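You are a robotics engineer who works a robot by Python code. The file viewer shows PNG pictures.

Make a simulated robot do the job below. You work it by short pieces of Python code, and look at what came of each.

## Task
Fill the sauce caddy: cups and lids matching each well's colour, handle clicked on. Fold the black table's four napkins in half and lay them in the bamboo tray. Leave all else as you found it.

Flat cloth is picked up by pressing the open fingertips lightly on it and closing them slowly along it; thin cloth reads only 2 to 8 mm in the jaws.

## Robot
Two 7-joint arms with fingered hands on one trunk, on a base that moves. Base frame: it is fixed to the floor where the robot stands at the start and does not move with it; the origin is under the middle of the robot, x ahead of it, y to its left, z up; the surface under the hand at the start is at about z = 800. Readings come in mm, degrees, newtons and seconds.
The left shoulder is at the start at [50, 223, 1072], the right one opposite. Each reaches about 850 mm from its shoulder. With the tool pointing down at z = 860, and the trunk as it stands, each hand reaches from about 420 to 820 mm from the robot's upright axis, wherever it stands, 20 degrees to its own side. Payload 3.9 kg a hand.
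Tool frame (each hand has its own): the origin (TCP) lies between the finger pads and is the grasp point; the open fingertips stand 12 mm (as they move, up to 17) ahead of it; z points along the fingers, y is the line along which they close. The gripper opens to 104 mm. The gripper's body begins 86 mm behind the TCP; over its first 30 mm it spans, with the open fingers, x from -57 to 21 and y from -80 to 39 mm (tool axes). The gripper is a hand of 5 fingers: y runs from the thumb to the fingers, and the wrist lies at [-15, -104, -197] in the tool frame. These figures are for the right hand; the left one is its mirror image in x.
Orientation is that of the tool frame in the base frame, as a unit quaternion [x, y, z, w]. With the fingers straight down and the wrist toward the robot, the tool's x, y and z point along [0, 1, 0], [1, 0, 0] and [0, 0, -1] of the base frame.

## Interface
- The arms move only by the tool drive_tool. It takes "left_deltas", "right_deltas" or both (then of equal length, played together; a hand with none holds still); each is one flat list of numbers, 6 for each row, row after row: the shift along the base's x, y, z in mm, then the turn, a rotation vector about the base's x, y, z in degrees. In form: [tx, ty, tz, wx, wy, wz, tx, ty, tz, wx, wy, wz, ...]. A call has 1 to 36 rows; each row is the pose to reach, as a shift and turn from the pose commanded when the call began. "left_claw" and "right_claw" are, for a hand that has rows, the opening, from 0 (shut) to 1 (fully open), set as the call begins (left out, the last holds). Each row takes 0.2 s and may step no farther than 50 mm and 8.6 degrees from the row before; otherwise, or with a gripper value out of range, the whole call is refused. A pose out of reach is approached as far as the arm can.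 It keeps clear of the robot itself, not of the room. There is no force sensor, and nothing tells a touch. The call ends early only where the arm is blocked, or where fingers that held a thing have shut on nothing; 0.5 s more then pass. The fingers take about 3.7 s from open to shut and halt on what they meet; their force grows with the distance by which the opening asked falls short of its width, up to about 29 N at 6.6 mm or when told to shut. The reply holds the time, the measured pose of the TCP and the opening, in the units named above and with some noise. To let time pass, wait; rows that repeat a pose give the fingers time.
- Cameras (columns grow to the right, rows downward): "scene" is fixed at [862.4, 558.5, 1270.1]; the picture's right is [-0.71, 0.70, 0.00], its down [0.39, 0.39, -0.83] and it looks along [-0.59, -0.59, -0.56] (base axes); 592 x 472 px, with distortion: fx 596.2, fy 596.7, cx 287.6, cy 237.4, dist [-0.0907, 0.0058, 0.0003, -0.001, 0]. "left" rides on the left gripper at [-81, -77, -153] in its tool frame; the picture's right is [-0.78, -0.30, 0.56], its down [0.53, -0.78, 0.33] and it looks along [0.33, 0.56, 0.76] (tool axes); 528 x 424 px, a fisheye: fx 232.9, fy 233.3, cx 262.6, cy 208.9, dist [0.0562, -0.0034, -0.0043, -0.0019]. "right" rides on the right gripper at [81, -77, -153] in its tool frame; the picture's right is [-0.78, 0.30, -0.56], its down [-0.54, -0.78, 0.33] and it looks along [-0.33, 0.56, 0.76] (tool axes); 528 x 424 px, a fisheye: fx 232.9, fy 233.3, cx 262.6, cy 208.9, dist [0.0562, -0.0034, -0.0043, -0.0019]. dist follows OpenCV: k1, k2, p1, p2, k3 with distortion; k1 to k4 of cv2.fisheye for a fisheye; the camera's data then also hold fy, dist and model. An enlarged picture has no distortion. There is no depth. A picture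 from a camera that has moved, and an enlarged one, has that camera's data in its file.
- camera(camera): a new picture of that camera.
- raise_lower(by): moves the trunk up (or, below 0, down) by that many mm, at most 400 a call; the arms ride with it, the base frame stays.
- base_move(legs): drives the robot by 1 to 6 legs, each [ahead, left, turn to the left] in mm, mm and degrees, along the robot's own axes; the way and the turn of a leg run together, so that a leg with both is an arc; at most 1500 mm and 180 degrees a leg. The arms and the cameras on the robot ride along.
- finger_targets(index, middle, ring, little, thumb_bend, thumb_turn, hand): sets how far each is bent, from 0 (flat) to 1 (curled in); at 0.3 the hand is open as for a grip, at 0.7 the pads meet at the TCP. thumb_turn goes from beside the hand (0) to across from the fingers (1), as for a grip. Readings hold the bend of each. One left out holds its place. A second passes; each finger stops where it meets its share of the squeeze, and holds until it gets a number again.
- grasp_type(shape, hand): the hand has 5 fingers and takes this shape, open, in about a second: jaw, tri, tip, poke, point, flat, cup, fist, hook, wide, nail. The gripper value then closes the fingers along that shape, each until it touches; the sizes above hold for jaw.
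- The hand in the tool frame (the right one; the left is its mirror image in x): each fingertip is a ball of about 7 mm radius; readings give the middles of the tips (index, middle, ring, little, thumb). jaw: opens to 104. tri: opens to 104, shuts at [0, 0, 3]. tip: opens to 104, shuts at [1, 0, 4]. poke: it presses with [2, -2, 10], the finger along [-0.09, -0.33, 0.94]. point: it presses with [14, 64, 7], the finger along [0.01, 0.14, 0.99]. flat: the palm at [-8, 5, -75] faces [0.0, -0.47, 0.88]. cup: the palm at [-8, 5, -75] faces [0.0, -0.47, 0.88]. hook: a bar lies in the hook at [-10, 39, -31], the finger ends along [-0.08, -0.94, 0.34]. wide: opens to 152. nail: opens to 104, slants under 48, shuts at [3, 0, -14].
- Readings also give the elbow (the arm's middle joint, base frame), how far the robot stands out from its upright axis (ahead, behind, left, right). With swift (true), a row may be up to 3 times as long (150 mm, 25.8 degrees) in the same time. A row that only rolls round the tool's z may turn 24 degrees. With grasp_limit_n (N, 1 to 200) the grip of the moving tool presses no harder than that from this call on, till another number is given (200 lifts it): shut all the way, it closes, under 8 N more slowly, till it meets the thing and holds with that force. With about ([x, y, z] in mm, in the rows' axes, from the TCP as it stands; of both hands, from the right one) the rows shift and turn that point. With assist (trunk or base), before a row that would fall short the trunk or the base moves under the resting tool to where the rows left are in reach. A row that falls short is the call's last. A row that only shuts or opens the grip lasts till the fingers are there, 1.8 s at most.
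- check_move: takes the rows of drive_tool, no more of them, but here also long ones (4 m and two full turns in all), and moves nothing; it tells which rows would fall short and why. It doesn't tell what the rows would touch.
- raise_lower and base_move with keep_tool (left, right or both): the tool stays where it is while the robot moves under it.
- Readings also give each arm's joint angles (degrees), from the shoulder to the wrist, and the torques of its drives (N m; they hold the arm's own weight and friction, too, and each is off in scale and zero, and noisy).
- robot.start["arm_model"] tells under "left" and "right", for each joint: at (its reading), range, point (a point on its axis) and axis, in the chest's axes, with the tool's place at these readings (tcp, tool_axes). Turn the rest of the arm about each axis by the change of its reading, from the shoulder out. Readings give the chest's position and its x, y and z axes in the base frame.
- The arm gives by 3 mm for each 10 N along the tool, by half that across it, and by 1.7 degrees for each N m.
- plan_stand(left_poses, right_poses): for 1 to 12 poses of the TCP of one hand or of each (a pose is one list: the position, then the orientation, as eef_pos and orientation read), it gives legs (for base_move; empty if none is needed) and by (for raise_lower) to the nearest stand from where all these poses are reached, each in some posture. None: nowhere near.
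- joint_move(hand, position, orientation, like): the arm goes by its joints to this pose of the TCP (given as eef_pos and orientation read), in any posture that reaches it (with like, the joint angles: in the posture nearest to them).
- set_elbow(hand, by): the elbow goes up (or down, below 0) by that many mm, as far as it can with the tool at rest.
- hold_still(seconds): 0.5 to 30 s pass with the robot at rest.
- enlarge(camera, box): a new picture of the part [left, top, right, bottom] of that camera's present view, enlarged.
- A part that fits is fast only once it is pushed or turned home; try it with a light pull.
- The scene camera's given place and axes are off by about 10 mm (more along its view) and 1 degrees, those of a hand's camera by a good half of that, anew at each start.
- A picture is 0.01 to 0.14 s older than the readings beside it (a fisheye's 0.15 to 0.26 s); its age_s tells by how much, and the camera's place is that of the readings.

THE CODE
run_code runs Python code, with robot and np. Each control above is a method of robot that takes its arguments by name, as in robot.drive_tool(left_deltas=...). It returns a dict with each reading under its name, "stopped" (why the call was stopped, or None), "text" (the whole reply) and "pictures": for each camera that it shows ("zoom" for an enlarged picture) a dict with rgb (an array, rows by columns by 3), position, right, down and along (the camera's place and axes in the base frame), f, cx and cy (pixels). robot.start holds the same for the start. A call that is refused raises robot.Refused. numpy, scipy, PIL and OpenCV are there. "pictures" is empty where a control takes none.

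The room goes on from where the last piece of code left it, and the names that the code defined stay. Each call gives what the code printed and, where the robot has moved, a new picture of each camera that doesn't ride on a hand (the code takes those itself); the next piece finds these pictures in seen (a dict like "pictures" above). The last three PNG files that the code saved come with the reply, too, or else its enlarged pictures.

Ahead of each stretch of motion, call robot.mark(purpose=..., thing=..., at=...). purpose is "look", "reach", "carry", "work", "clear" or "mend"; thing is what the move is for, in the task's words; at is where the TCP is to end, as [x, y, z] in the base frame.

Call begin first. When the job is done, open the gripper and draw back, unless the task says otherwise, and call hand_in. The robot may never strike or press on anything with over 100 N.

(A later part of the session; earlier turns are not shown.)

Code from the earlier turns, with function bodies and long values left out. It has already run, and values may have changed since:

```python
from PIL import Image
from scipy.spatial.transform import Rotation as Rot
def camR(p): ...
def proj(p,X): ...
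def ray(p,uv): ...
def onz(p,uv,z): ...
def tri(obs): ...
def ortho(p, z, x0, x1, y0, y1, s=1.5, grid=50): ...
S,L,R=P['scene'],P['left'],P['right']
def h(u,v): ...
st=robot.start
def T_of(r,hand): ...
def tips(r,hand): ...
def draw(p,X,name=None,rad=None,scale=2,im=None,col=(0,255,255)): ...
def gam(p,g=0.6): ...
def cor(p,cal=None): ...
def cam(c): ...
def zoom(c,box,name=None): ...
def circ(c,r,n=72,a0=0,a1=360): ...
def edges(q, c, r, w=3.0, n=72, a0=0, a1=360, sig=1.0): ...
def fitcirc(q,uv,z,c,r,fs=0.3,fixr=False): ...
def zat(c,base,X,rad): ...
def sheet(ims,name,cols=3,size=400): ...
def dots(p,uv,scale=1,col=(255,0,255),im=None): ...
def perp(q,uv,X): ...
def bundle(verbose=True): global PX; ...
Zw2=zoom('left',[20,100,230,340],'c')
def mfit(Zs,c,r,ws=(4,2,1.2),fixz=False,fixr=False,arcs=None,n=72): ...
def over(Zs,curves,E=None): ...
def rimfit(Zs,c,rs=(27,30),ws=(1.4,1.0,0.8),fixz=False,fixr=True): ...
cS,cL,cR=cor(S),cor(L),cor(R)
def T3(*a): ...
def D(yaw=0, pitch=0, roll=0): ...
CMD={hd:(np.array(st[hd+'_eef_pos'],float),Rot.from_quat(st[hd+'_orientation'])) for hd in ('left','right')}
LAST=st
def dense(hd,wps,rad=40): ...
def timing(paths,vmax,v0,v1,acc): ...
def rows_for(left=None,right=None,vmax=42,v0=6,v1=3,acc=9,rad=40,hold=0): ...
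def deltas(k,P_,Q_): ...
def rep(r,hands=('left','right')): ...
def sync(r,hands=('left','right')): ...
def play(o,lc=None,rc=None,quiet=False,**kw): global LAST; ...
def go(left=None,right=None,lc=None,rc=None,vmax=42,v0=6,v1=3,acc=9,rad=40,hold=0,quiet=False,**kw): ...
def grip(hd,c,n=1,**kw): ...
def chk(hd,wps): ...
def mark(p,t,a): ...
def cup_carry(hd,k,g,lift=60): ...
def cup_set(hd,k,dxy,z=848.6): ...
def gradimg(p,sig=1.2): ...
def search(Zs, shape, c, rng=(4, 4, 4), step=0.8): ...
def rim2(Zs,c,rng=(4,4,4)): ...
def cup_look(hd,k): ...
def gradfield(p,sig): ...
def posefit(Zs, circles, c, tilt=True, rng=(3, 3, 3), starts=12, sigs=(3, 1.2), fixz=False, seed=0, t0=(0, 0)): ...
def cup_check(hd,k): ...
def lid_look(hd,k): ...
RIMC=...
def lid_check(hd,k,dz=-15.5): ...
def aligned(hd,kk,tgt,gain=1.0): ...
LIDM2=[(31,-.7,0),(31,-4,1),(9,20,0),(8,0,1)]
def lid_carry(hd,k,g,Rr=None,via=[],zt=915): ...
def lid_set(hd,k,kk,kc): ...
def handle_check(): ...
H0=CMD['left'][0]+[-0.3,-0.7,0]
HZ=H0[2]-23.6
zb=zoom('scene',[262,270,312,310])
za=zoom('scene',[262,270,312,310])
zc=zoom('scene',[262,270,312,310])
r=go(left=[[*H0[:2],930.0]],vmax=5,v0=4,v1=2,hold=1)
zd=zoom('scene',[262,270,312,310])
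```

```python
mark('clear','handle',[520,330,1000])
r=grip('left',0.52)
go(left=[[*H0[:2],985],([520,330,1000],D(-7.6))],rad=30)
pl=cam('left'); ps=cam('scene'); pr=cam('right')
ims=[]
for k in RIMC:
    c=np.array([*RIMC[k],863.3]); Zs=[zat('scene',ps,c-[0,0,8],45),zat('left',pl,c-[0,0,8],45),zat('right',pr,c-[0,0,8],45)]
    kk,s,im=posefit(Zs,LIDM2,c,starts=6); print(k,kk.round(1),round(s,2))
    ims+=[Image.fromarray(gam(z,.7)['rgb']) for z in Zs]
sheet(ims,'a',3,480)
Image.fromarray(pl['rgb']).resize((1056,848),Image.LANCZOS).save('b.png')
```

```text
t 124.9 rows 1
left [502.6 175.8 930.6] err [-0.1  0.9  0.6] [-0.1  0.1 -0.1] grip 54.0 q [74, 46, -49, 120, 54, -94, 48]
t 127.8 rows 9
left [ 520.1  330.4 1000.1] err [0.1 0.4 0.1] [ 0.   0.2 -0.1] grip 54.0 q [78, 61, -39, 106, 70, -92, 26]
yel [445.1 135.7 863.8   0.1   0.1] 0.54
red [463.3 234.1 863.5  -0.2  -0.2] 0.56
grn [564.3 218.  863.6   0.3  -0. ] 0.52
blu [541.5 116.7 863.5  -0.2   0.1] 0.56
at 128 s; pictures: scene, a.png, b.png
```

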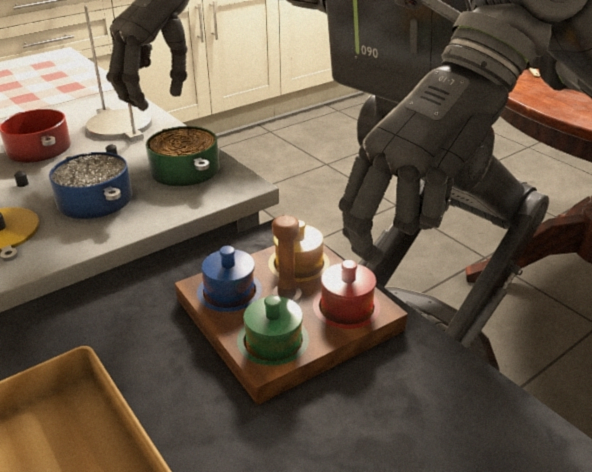

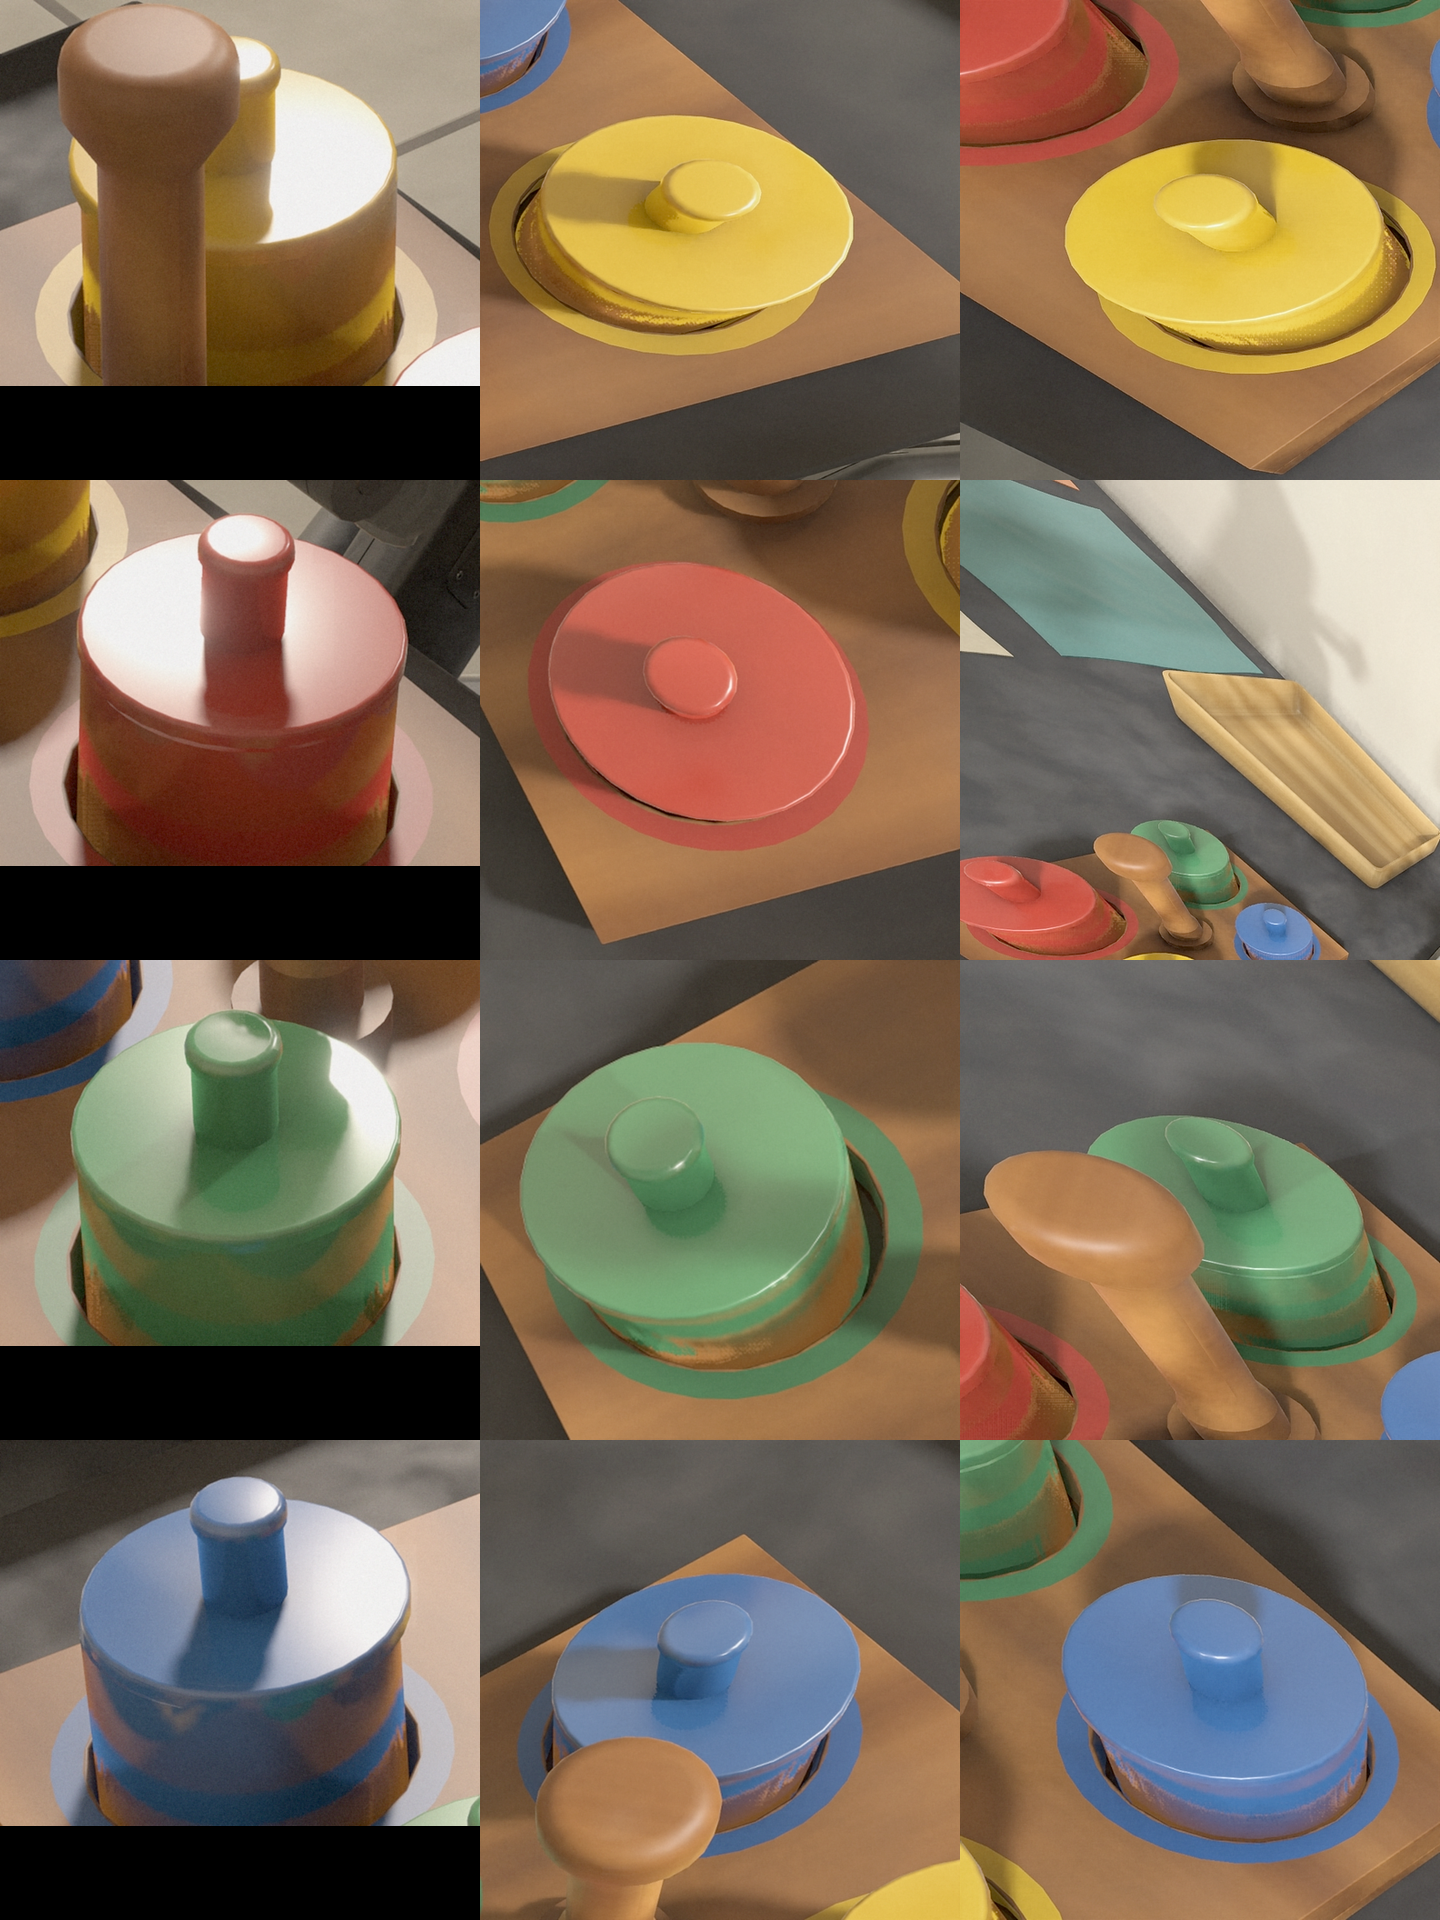

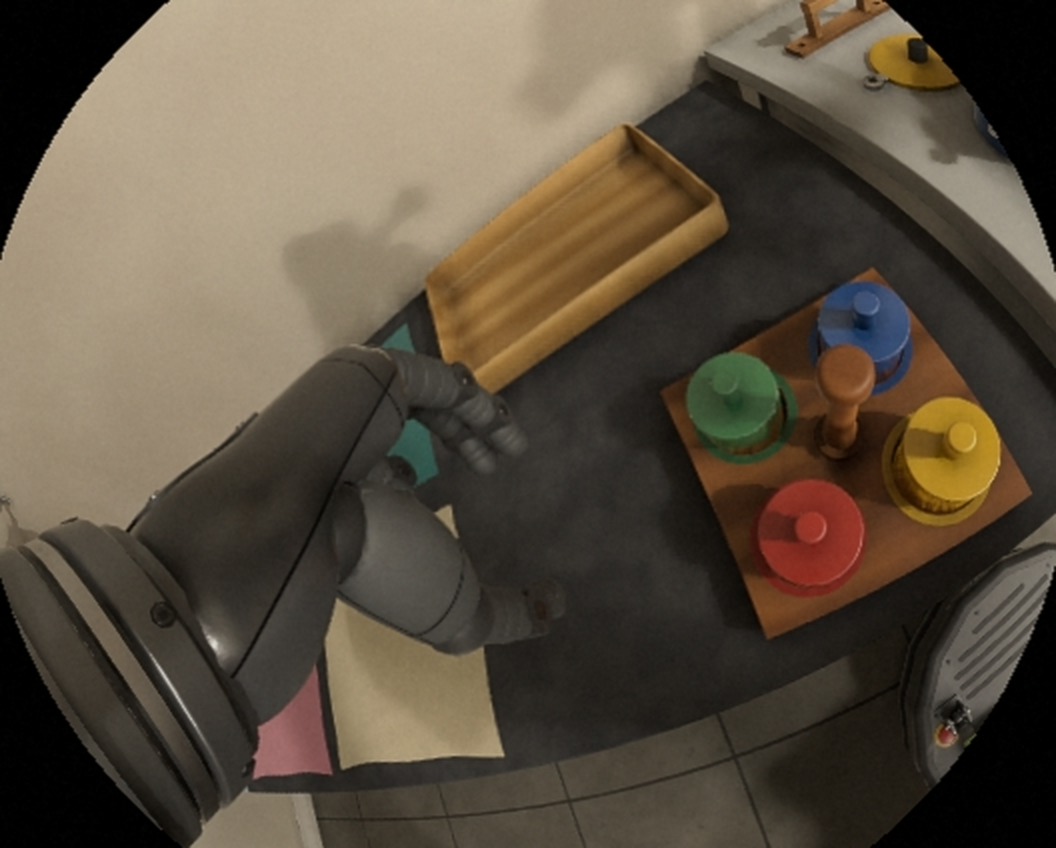

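```python
a=ortho(cor(L),0,-900,1100,-700,2300,s=0.4,grid=200); a.save('a.png')
ortho(cor(pl),800,300,1100,-50,1300,s=1.0).save('b.png')
print('round table edge',onz(cor(S),[h(1075,232),h(1184,285),h(1110,175)],750).round())
print('foot',onz(cor(S),[h(938,562)],0).round(), onz(cor(Zw2),[[422,427],[385,528],[470,528]],0).round())
for k in ['stands out','chest position','chest axes','left_elbow','right_elbow','robot x, y, heading','trunk travel left (down, up)']: print(k,LAST[k])
z=zoom('left',[120,330,528,424],'c')
```

```text
round table edge [[-403.   59.  750.]
 [-355.  206.  750.]
 [-612.    5.  750.]]
foot [[-670. -154.    0.]] [[-295. 1072.    0.]
 [-557. 1384.    0.]
 [-519.  969.    0.]]
stands out [590.0, 420.0, 580.0, 460.0]
chest position [12.7, 1.1, 1076.0]
chest axes [[0.9898, -0.0002, -0.1423], [0.0, 1.0, -0.001], [0.1423, 0.001, 0.9898]]
left_elbow [214.0, 504.0, 1027.0]
right_elbow [320.0, -398.0, 1137.0]
robot x, y, heading [-0.3, -1.1, -0.0]
trunk travel left (down, up) [-194.0, 198.0]
at 128 s; pictures: a.png, b.png, c.png
```

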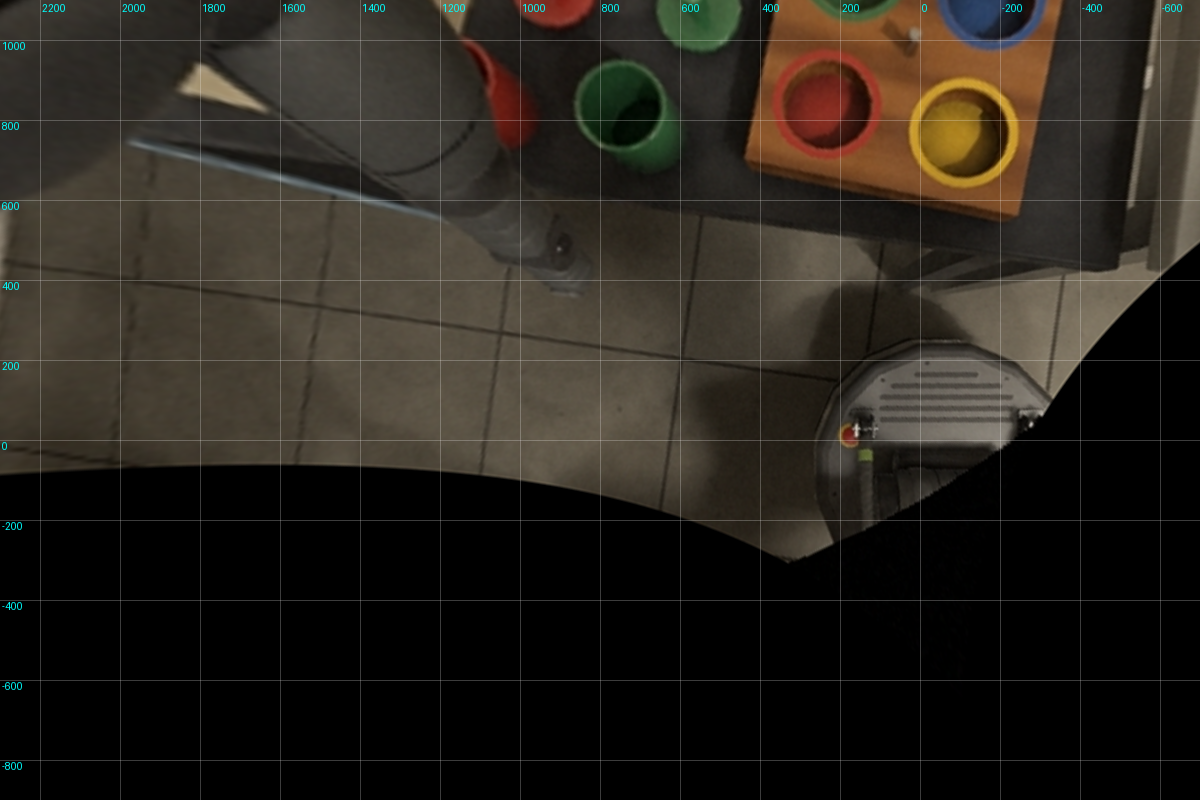

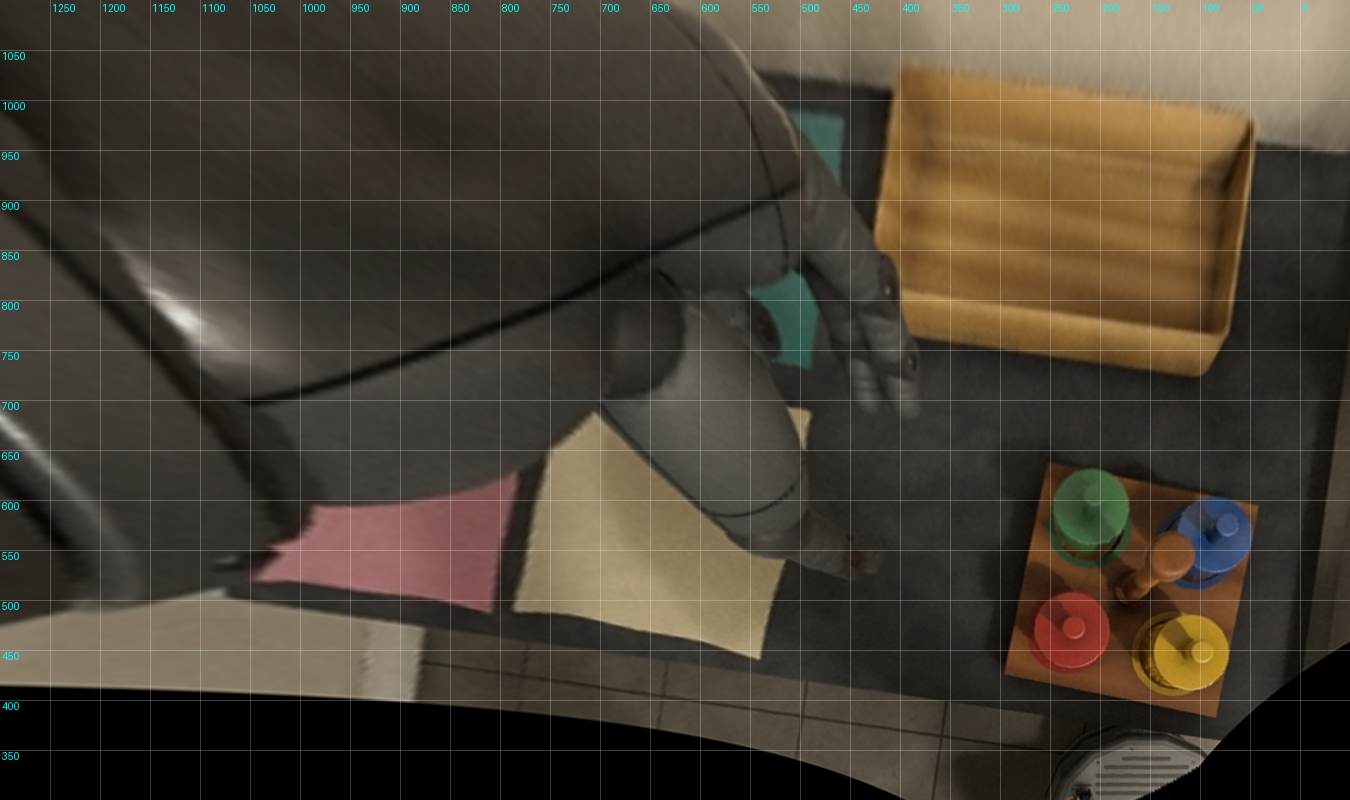

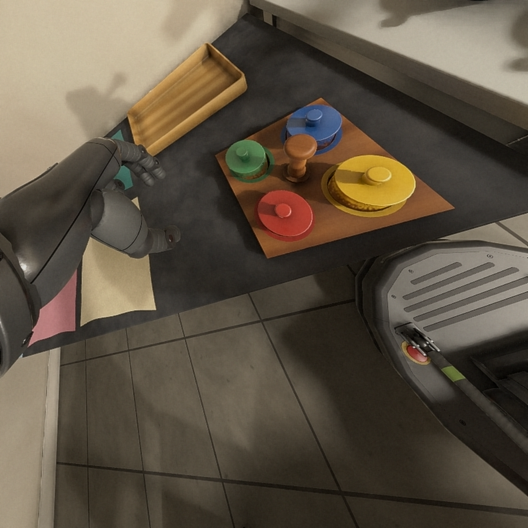

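```python
Zw3=zoom('left',[20,100,230,340]); Zw4=zoom('left',[40,250,300,424]); Zw5=zoom('right',[0,200,200,424])
sheet([Image.fromarray(gam(z,.55)['rgb']) for z in (Zw2,Zw3,Zw4,Zw5)],'a',2,528)
ps=cam('scene'); z=zoom('scene',[440,40,592,300]); Image.fromarray(gam(z)['rgb']).save('b.png')
Image.fromarray(gam(pr)['rgb']).resize((1056,848),Image.LANCZOS).save('c.png')
```

```text
at 128 s; pictures: a.png, b.png, c.png
```

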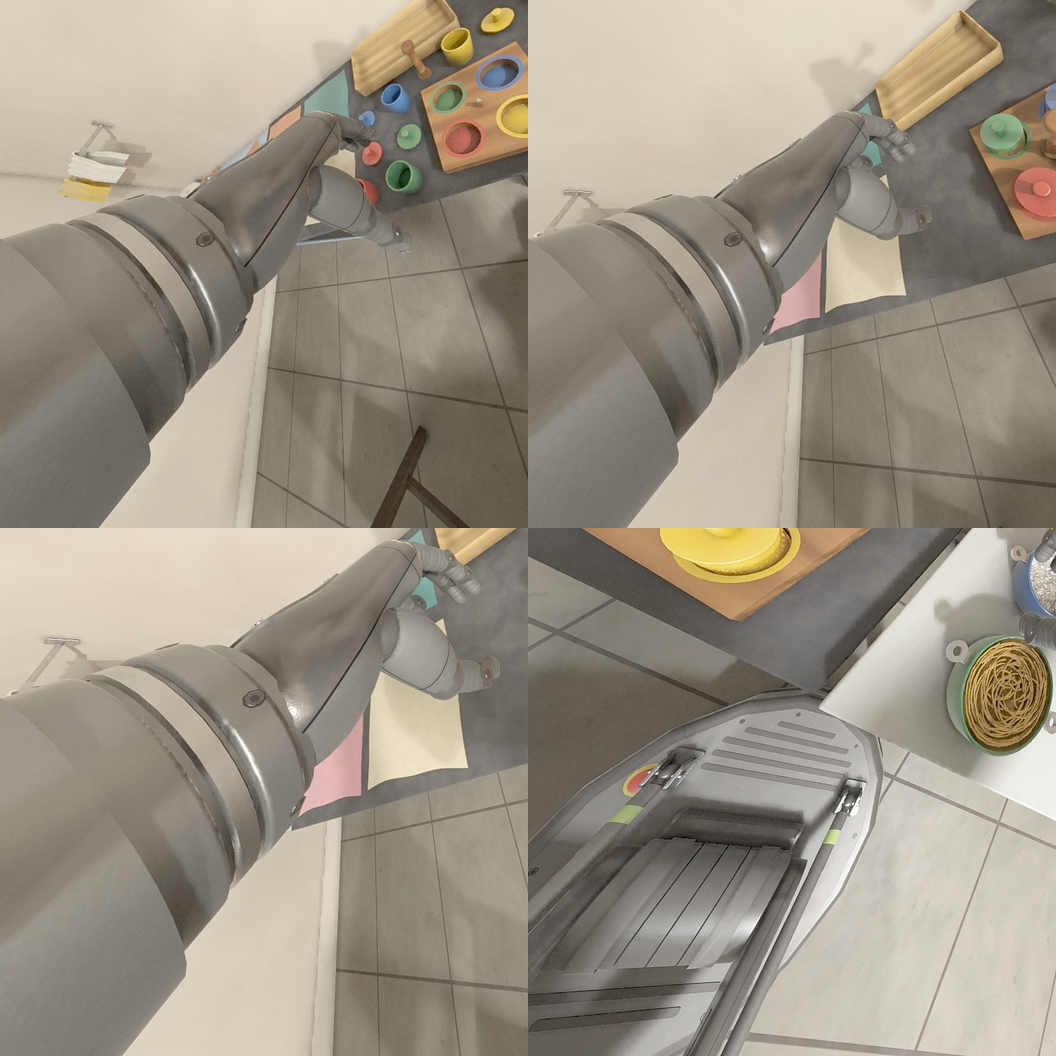

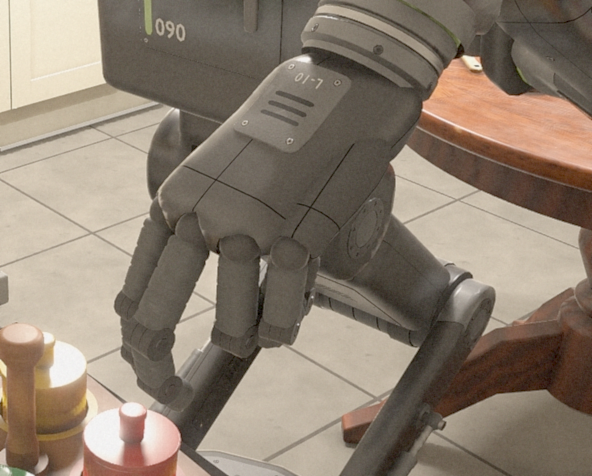

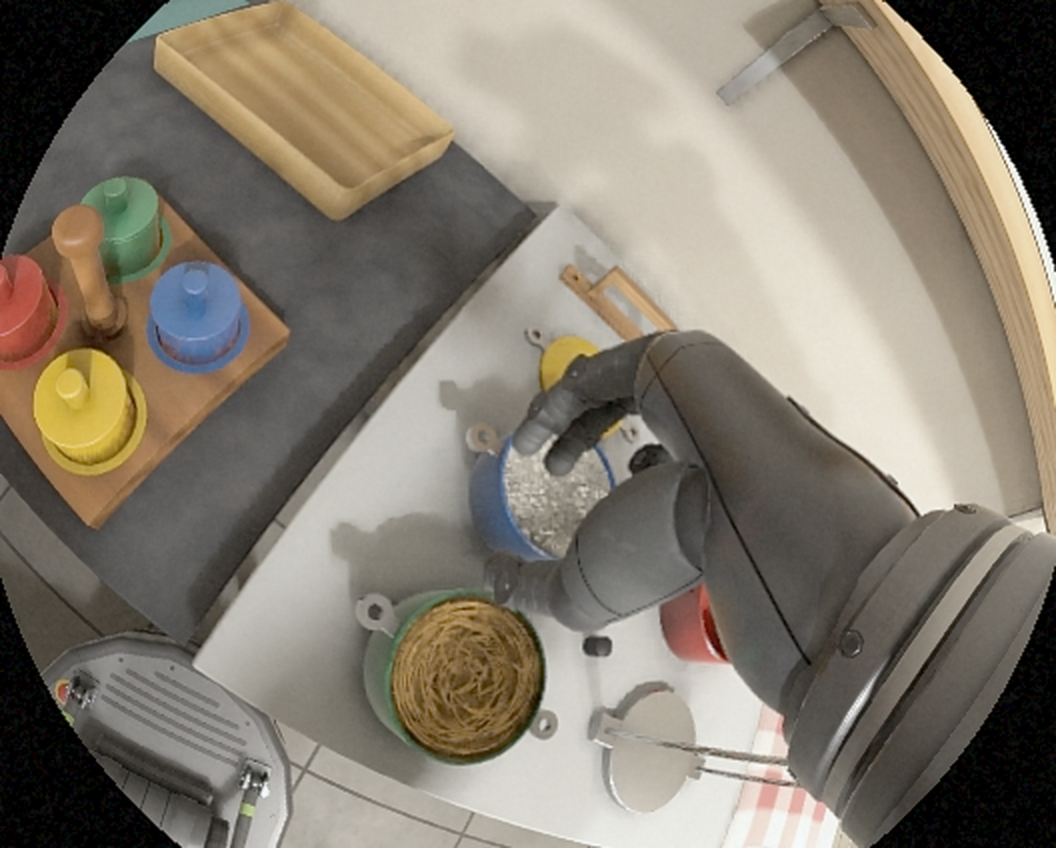

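```python
TH=-7.6; U=np.array([np.cos(np.radians(TH)),np.sin(np.radians(TH)),0]); V=np.array([-U[1],U[0],0]); Zv=np.array([0,0,1.])
def uvz(u,v,z): return u*U+v*V+z*Zv
def touv(X): X=np.array(X,float); return np.stack([X[...,:2]@U[:2],X[...,:2]@V[:2]],-1)
def pair(c,yaw,pitch=0,s=196,roll=7):
    lat=np.array([-np.sin(np.radians(yaw)),np.cos(np.radians(yaw)),0])
    return (np.array(c,float)+lat*s/2,D(yaw,pitch,-roll)),(np.array(c,float)-lat*s/2,D(yaw,pitch,roll))
def chk2(seq):
    a={}
    for i,hd in enumerate(('left','right')):
        a[hd+'_deltas']=deltas(hd,np.array([w[i][0] for w in seq]),Rot.concatenate([w[i][1] for w in seq]))
    t=robot.check_move(**a)['text']; return ' | '.join(l for l in t.split('\n') if 'fingertips' not in l)
for f,l in [(380,0),(420,0),(450,0),(450,120),(450,180),(630,0),(630,120),(630,180),(630,230)]:
    print(f,l,chk2([pair([f,l,980],0),pair([f,l,809],0),pair([f,l,960],0,10)]))
for ub in (120,150):
  for l in (0,-100,-180):
    print('tray',ub,l,chk2([pair([650,l,960],0,10),pair([878-ub,l,960],0,15),pair([878-ub,l,900],0,15),pair([788-ub,l,825],0,20)]))
print(proj(cor(Zw2),cS['position']),proj(cor(Zw3),cS['position']),proj(cor(pl),cS['position']))
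```

```text
380 0 left hand would fall short: row 3 (row 3: joint 4 at its end (1 is at the shoulder); short by 104.0 mm and 7.0 degrees; the last pose is in reach with the trunk moved by -100.0 mm; with assist the robot looks for a place from which the rows are in reach) | right hand would fall short: row 3 (row 3: joint 4 at its end (1 is at the shoulder); short by 104.0 mm and 7.0 degrees; the last pose is in reach with the trunk moved by -100.0 mm; with assist the robot looks for a place from which the rows are in reach)
420 0 every row is in reach
450 0 every row is in reach
450 120 every row is in reach
450 180 every row is in reach
630 0 every row is in reach
630 120 every row is in reach
630 180 every row is in reach
630 230 every row is in reach
tray 120 0 every row is in reach
tray 120 -100 every row is in reach
tray 120 -180 every row is in reach
tray 150 0 every row is in reach
tray 150 -100 every row is in reach
tray 150 -180 every row is in reach
[[113.1750927  -28.23404619]] [[32.7071694  26.00958543]] [[  1.59176934 124.65253327]]
at 128 s; pictures: scene
```

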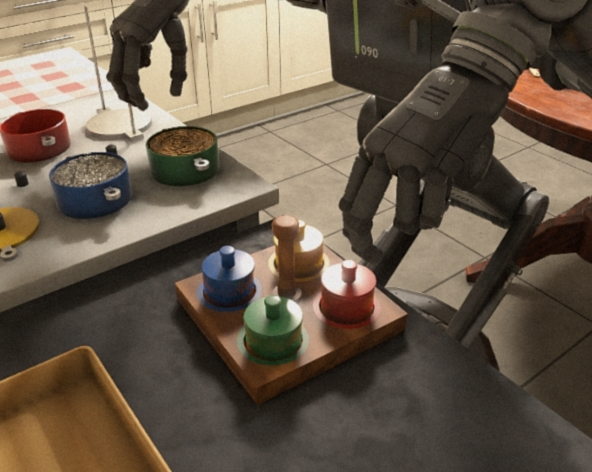

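```python
def vert(p,uv,xy):
    r=ray(p,uv)[0]; o=p['position']; t=((np.array(xy)-o[:2])@r[:2])/(r[:2]@r[:2]); return o+t*r
b1=onz(cS,h(268,268),845)[0]; b2=onz(cS,h(208,220),845)[0]
print(b1,vert(cS,h(233,42),b1[:2]),b2,vert(cS,h(172,15),b2[:2]))
AM=st['arm_model']
def fk(hd,r):
    m=AM[hd]; q=np.array(r[hd+'_joint angles'])-m['at']; Rm=np.eye(3); t=np.zeros(3); out=[]
    for i in range(7):
        p=np.array(m['point'][i]); a=np.array(m['axis'][i]); out.append(Rm@p+t)
        Ri=Rot.from_rotvec(a/np.linalg.norm(a)*np.radians(q[i])).as_matrix(); t=Rm@(p-Ri@p)+t; Rm=Rm@Ri
    out.append(Rm@np.array(m['tcp'])+t)
    return np.array(out)@np.array(r['chest axes'])+r['chest position']
print(fk('right',LAST).round()); print(fk('left',LAST).round())
```

```text
[ 400.83015503 -320.18642293  845.        ] [ 399.77247129 -319.6217069  1042.50875143] [ 381.16108136 -461.63725373  845.        ] [ 379.89400735 -461.02919761 1039.66291507]
[[  51. -154. 1071.]
 [  51. -224. 1071.]
 [ 129. -281. 1089.]
 [ 321. -399. 1136.]
 [ 351. -308. 1160.]
 [ 375. -107. 1198.]
 [ 408. -107. 1154.]
 [ 479.  -92. 1001.]]
[[  51.  153. 1071.]
 [  51.  222. 1071.]
 [  96.  309. 1055.]
 [ 215.  504. 1028.]
 [ 289.  467. 1083.]
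 [ 417.  358. 1200.]
 [ 450.  353. 1156.]
 [ 519.  329. 1002.]]
at 128 s; pictures: none, as the robot has not moved
```

```python
def base_to(u,v,hdg=TH,**kw):
    global LAST
    x,y,a=LAST['robot x, y, heading']; t=uvz(u,v,0)[:2]-[x,y]; dth=hdg-a
    if abs(dth)<0.4: dth=0
    m=np.radians(a+dth/2); leg=[float(t[0]*np.cos(m)+t[1]*np.sin(m)),float(-t[0]*np.sin(m)+t[1]*np.cos(m)),float(dth)]
    r=robot.base_move(legs=[leg],**kw); x2,y2,a2=r['robot x, y, heading']
    Rz=Rot.from_euler('z',a2-a,degrees=True)
    for k in CMD: CMD[k]=(Rz.apply(CMD[k][0]-[x,y,0])+[x2,y2,0],Rz*CMD[k][1])
    LAST=r; print('leg',np.round(leg,1),'now',r['robot x, y, heading'],touv([x2,y2]).round(1),'t',r['clock']); rep(r); return r
mark('reach','teal napkin',uvz(781,807,809))
r=base_to(130,525)
pl=cam('left'); pr=cam('right')
def orthoT(p,z,u0,u1,v0,v1,s=1.5,grid=50,g=0.75):
    q=cor(gam(p,g)); Rz=Rot.from_euler('z',-TH,degrees=True)
    for k in ('position','right','down','along'): q[k]=Rz.apply(q[k])
    return ortho(q,z,u0,u1,v0,v1,s,grid)
orthoT(pl,801,300,1000,100,1300,1.1).save('a.png'); orthoT(pr,801,300,1000,100,1300,1.1).save('b.png')
sheet([Image.fromarray(gam(p,.75)['rgb']) for p in (pl,pr)],'c',2,528)
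```

```text
leg [164.7 516.3  -7.6] now [198.6, 502.7, -7.2] [130.4 524.6] t 131.4
left [756.1 766.  999.7] err [-0.2  0.  -0.3] [-0.1  0.1 -0.2] grip 54.0 q [78, 61, -39, 106, 70, -92, 26]
right [663.2 354.2 999.8] err [-0.8 -0.1 -0.2] [-0.  -0.  -0.2] grip 40.6 q [111, 36, -80, 116, -110, 94, -102]
at 131 s; pictures: scene, a.png, b.png, c.png
```

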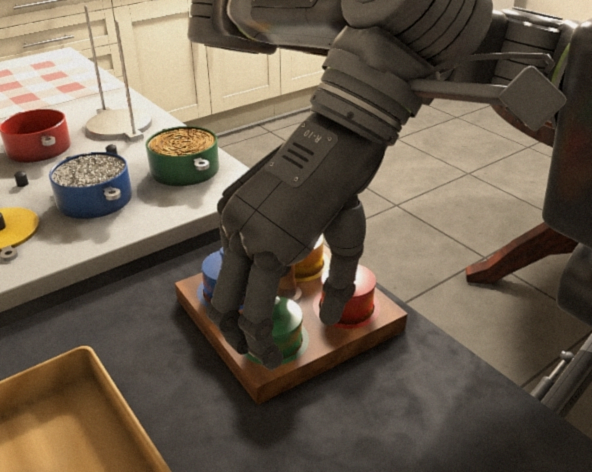

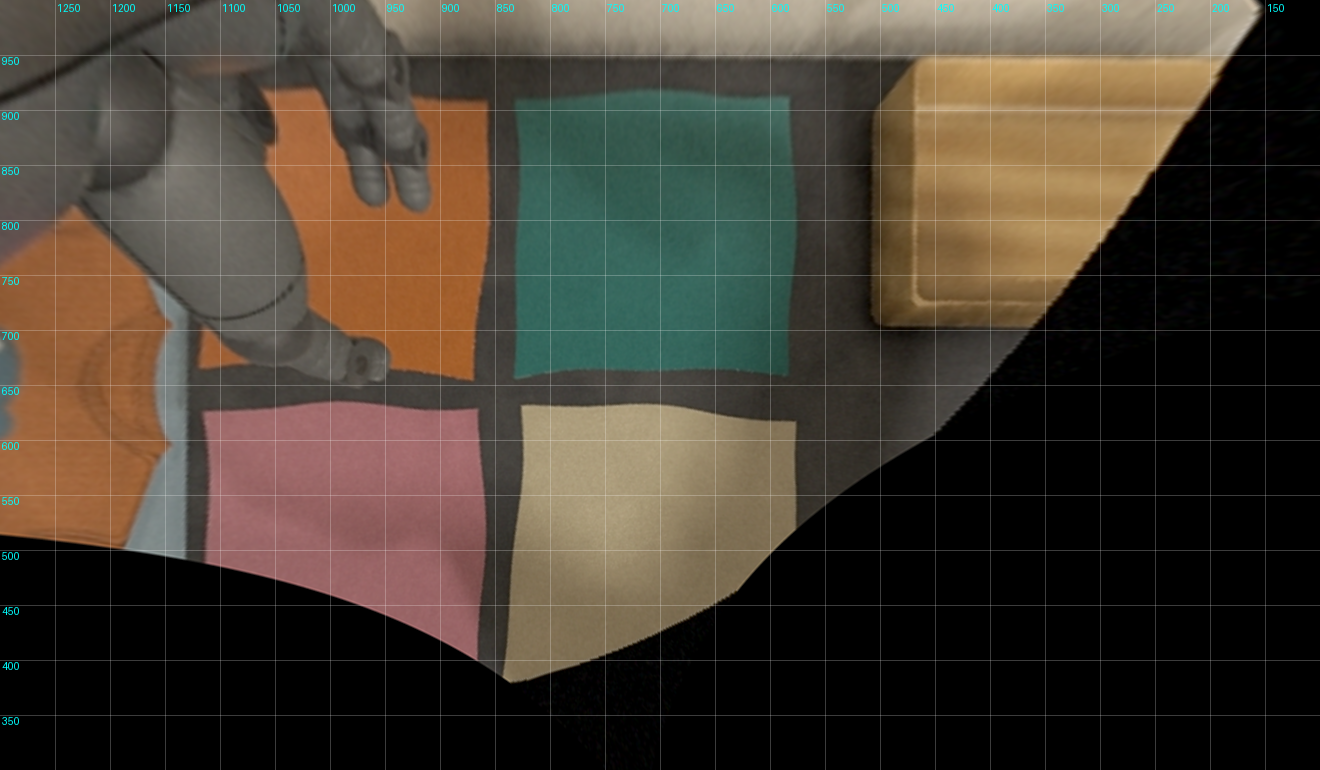

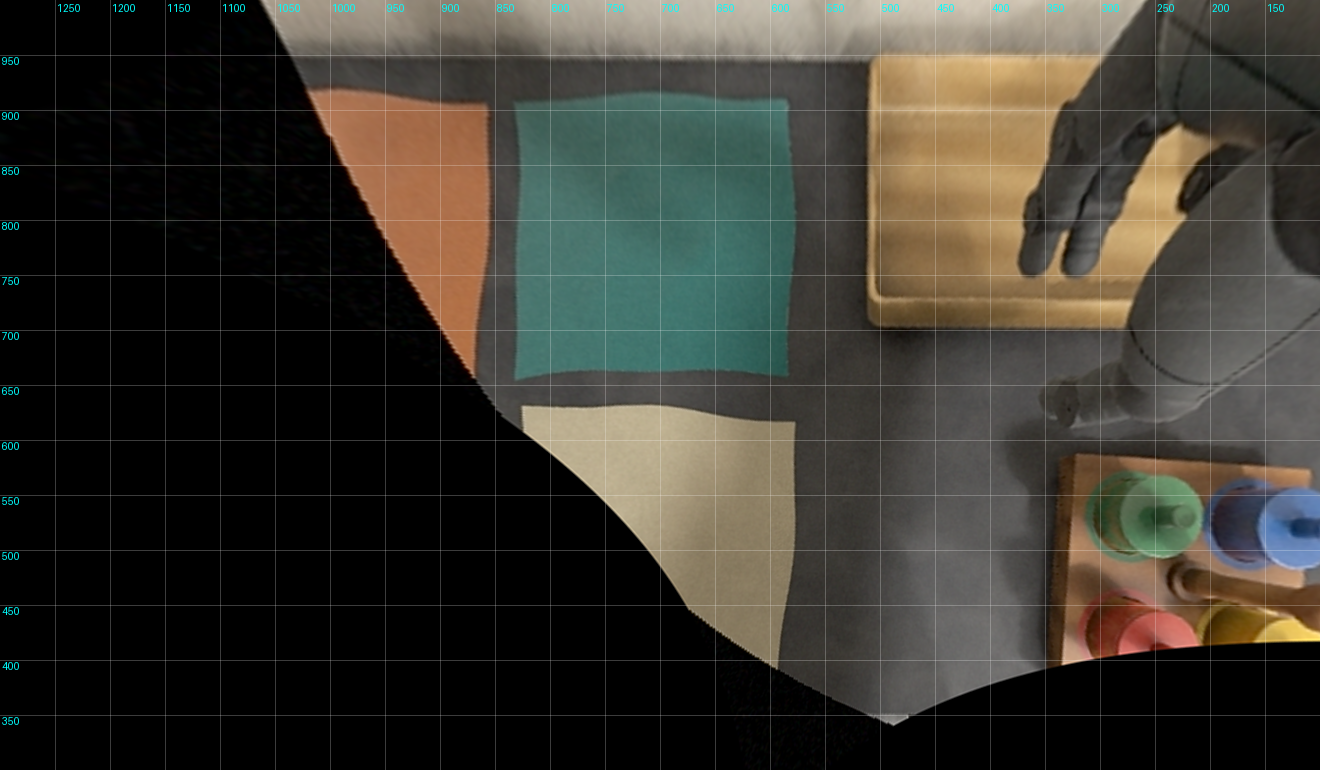

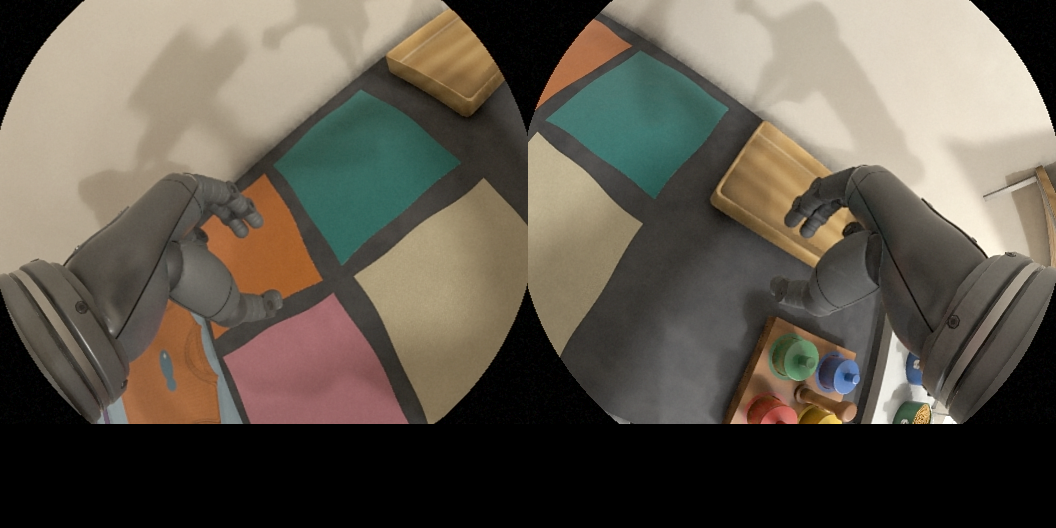

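```python
def PP(u,v,z,pitch=1.5,dyaw=0,s=196,roll=7): return pair(uvz(u,v,z),TH+dyaw,pitch,s,roll)
def go2(seq,c=None,**kw):
    return go(left=[w[0] for w in seq],right=[w[1] for w in seq],lc=c,rc=c,**kw)
def grip2(c,n=1,**kw):
    o={hd:(np.array([CMD[hd][0]]*n),Rot.concatenate([CMD[hd][1]]*n)) for hd in ('left','right')}
    return play(o,c,c,**kw)
def both(name='a',g=.75):
    global pl,pr
    pl=cam('left'); pr=cam('right')
    o=Image.new('RGB',(1584,636))
    for i,p in enumerate((pl,pr)): o.paste(Image.fromarray(gam(p,g)['rgb']).resize((792,636),Image.LANCZOS),(792*i,0))
    o.save(name+'.png')
seq=[PP(775,700,895),PP(785,707,835)]
print(chk2(seq))
r=go2(seq,0.58,rad=50)
print(r['left_fingertips'],r['right_fingertips'],r['left_elbow'],r['right_elbow'])
both()
a=orthoT(pl,802,620,960,540,880,2); b=orthoT(pr,802,620,960,540,880,2)
sheet([a,b],'b',2,680)
```

```text
every row is in reach
t 134.2 rows 12
left [884.1 694.  835.2] err [-0.5 -0.1  0.2] [ 0.1  0.2 -0.4] grip 58.5 q [67, 42, -46, 81, 52, -69, 29]
right [857.6 499.6 834.4] err [-1.  -0.2 -0.6] [0.  0.1 0. ] grip 59.1 q [93, 2, -90, 62, -127, 65, -108]
[[-9.5, 37.0, 4.4], [8.5, 37.3, 4.1], [25.0, -7.6, -54.9], [36.3, -7.7, -62.4], [-0.5, -37.1, 1.9]] [[9.1, 36.6, 4.9], [-8.3, 37.5, 4.6], [-24.3, -7.5, -55.0], [-36.2, -7.6, -62.1], [-0.1, -37.6, 2.8]] [526.0, 895.0, 952.0] [545.0, 244.0, 1044.0]
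at 134 s; pictures: scene, a.png, b.png
```

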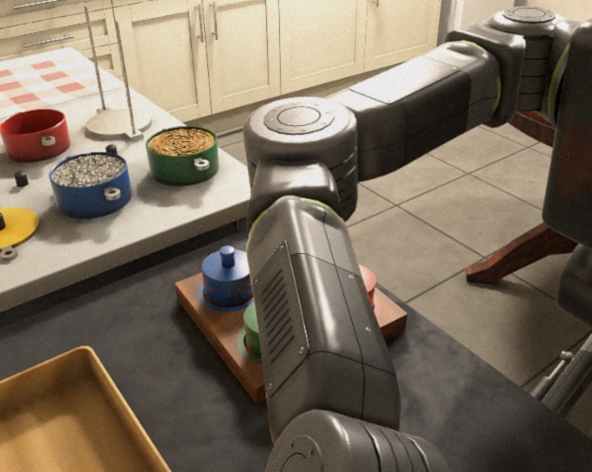

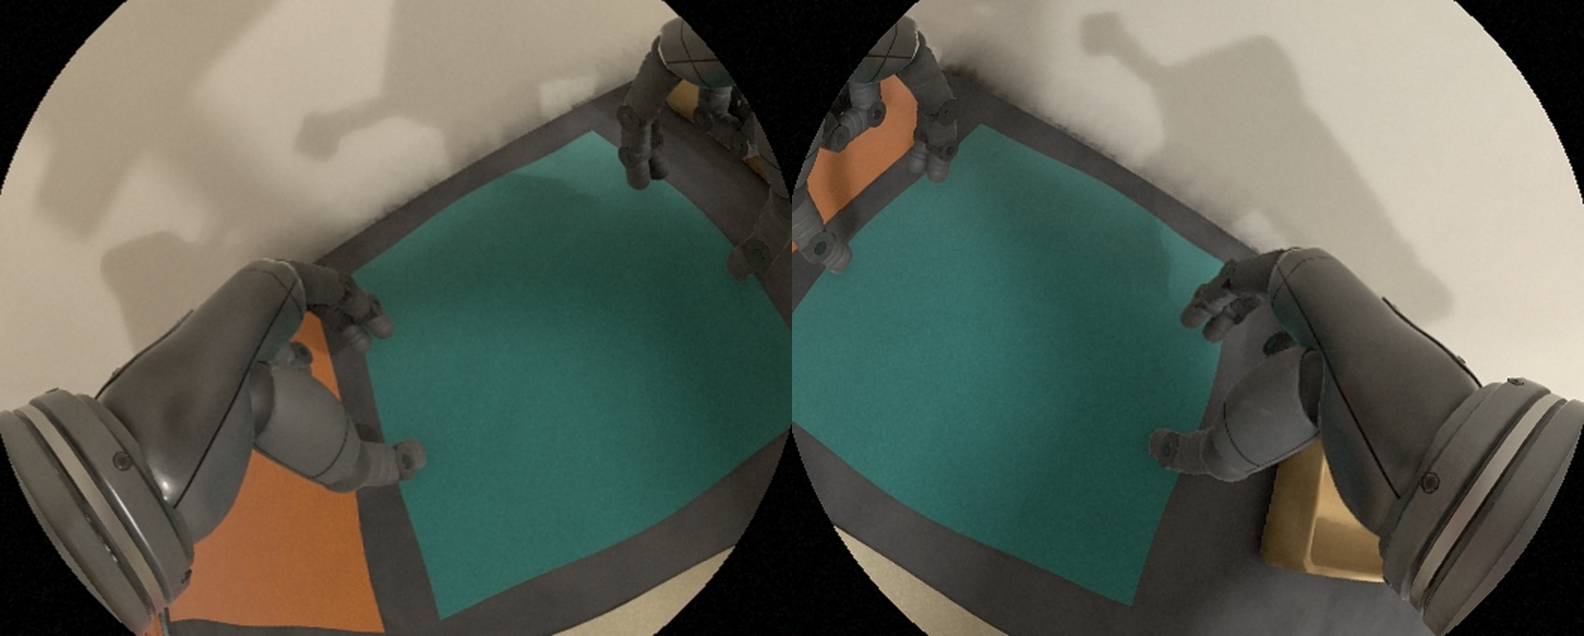

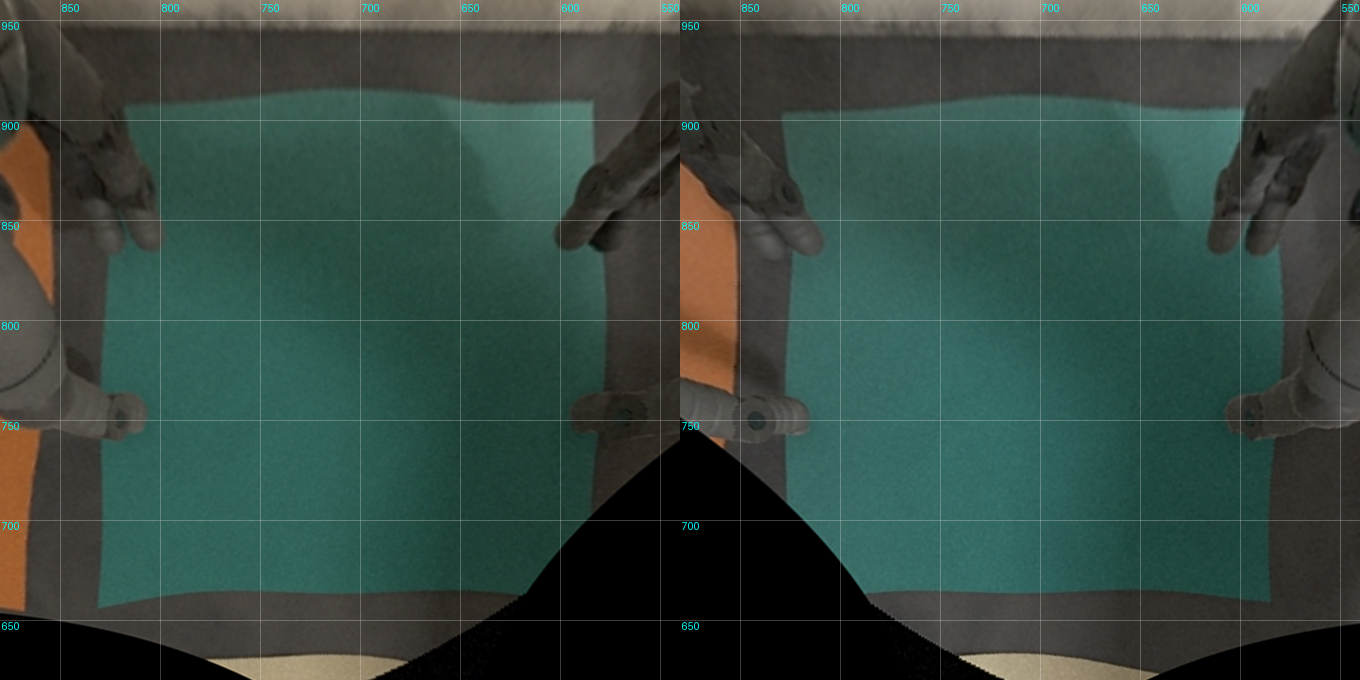

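```python
r=go2([PP(784.5,704.5,811,2.2)],vmax=10,v1=2)
print(r['left_fingertips'],r['right_fingertips'],r['left_joint torques'],r['right_joint torques'],r['right_elbow'])
print(tips(r,'left').round(1),tips(r,'right').round(1))
both()
```

```text
t 135.3 rows 3
left [883.  691.3 813.2] err [-0.7 -0.4  2.2] [ 0.1  0.3 -0.4] grip 58.2 q [65, 42, -48, 81, 50, -66, 30]
right [856.7 497.2 812.7] err [-1.1 -0.2  1.7] [0.1 0.  0.2] grip 59.3 q [91, 2, -92, 63, -130, 63, -107]
[[-9.5, 37.0, 4.4], [8.5, 37.3, 4.1], [25.0, -7.6, -54.9], [36.3, -7.7, -62.4], [-0.5, -37.1, 1.9]] [[9.1, 36.6, 4.9], [-8.3, 37.5, 4.6], [-24.3, -7.5, -55.0], [-36.2, -7.6, -62.1], [-0.1, -37.6, 2.8]] [14.33, 3.41, 5.58, 1.79, -0.21, 0.28, 0.03] [14.46, -1.71, 4.81, -1.07, -0.35, -0.15, 0.2] [544.0, 242.0, 1032.0]
[[918.3 676.3 811.2]
 [921.2 693.9 809.3]
 [878.2 723.7 864.4]
 [879.6 735.8 870.5]
 [846.2 695.7 810.2]] [[894.4 502.  810.3]
 [893.1 484.7 808.5]
 [843.3 467.7 863.9]
 [841.4 455.2 869.5]
 [819.6 502.3 808.5]]
at 135 s; pictures: scene, a.png
```

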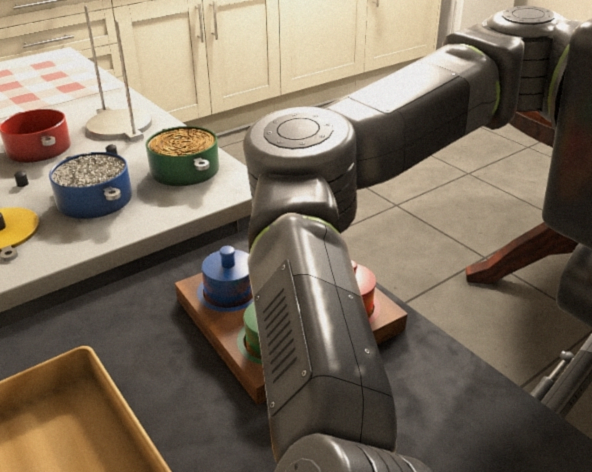

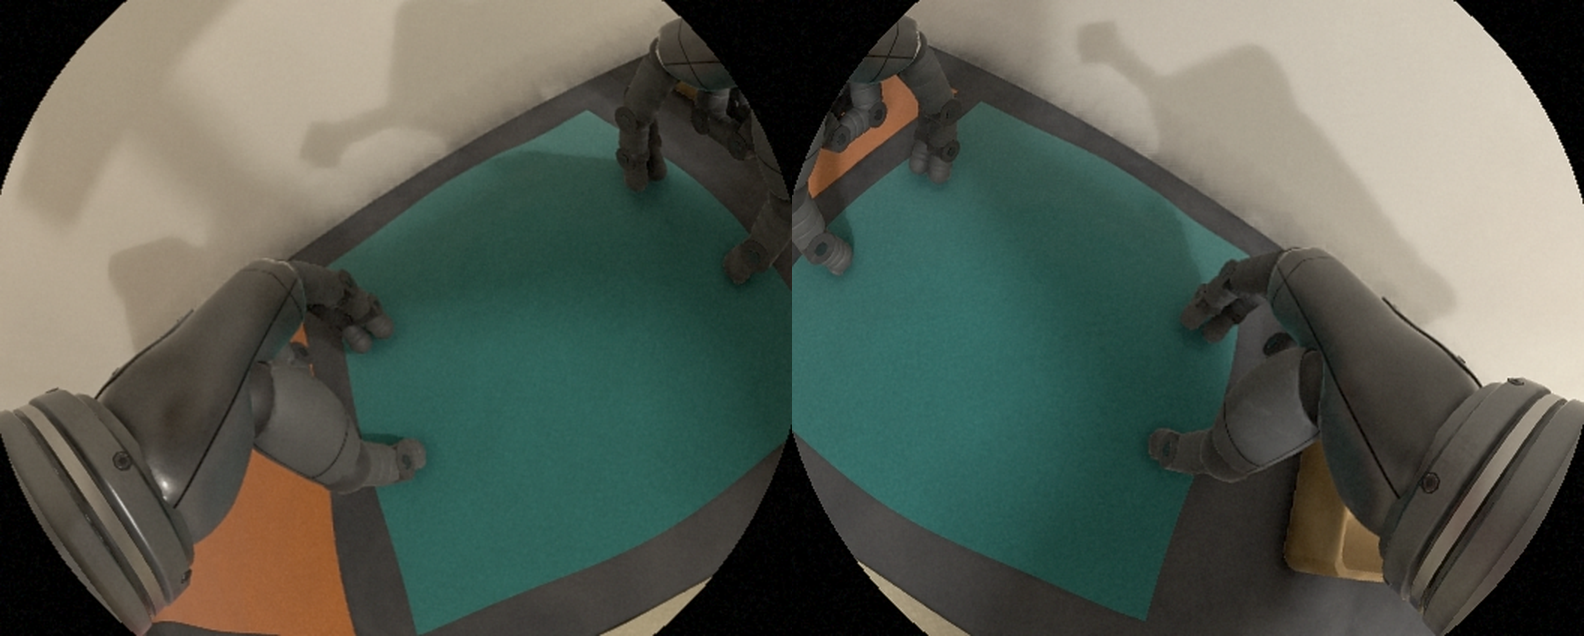

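```python
r=grip2(0.0,n=1,grasp_limit_n=20)
if r['left_grip_width']>9 or r['right_grip_width']>9: r=grip2(0.0,n=1)
print(r['left_fingertips'],r['right_fingertips'])
both()
```

```text
t 138.9 rows 1
left [883.1 691.3 812.4] err [-0.6 -0.4  1.4] [ 0.1  0.2 -0.4] grip 1.7 q [65, 42, -48, 81, 50, -66, 30]
right [856.4 497.  811.4] err [-1.4 -0.4  0.4] [0.1 0.  0.2] grip 0.0 q [91, 2, -92, 63, -130, 63, -107]
[[-5.8, -3.6, 2.3], [9.2, -6.2, 1.7], [25.2, -6.4, -59.8], [35.6, -6.9, -66.6], [-0.5, -16.6, 1.9]] [[7.5, -4.1, 1.3], [-10.1, -8.3, 0.2], [-25.0, -7.7, -62.5], [-35.9, -6.6, -66.7], [1.5, -14.9, 1.0]]
at 139 s; pictures: scene, a.png
```

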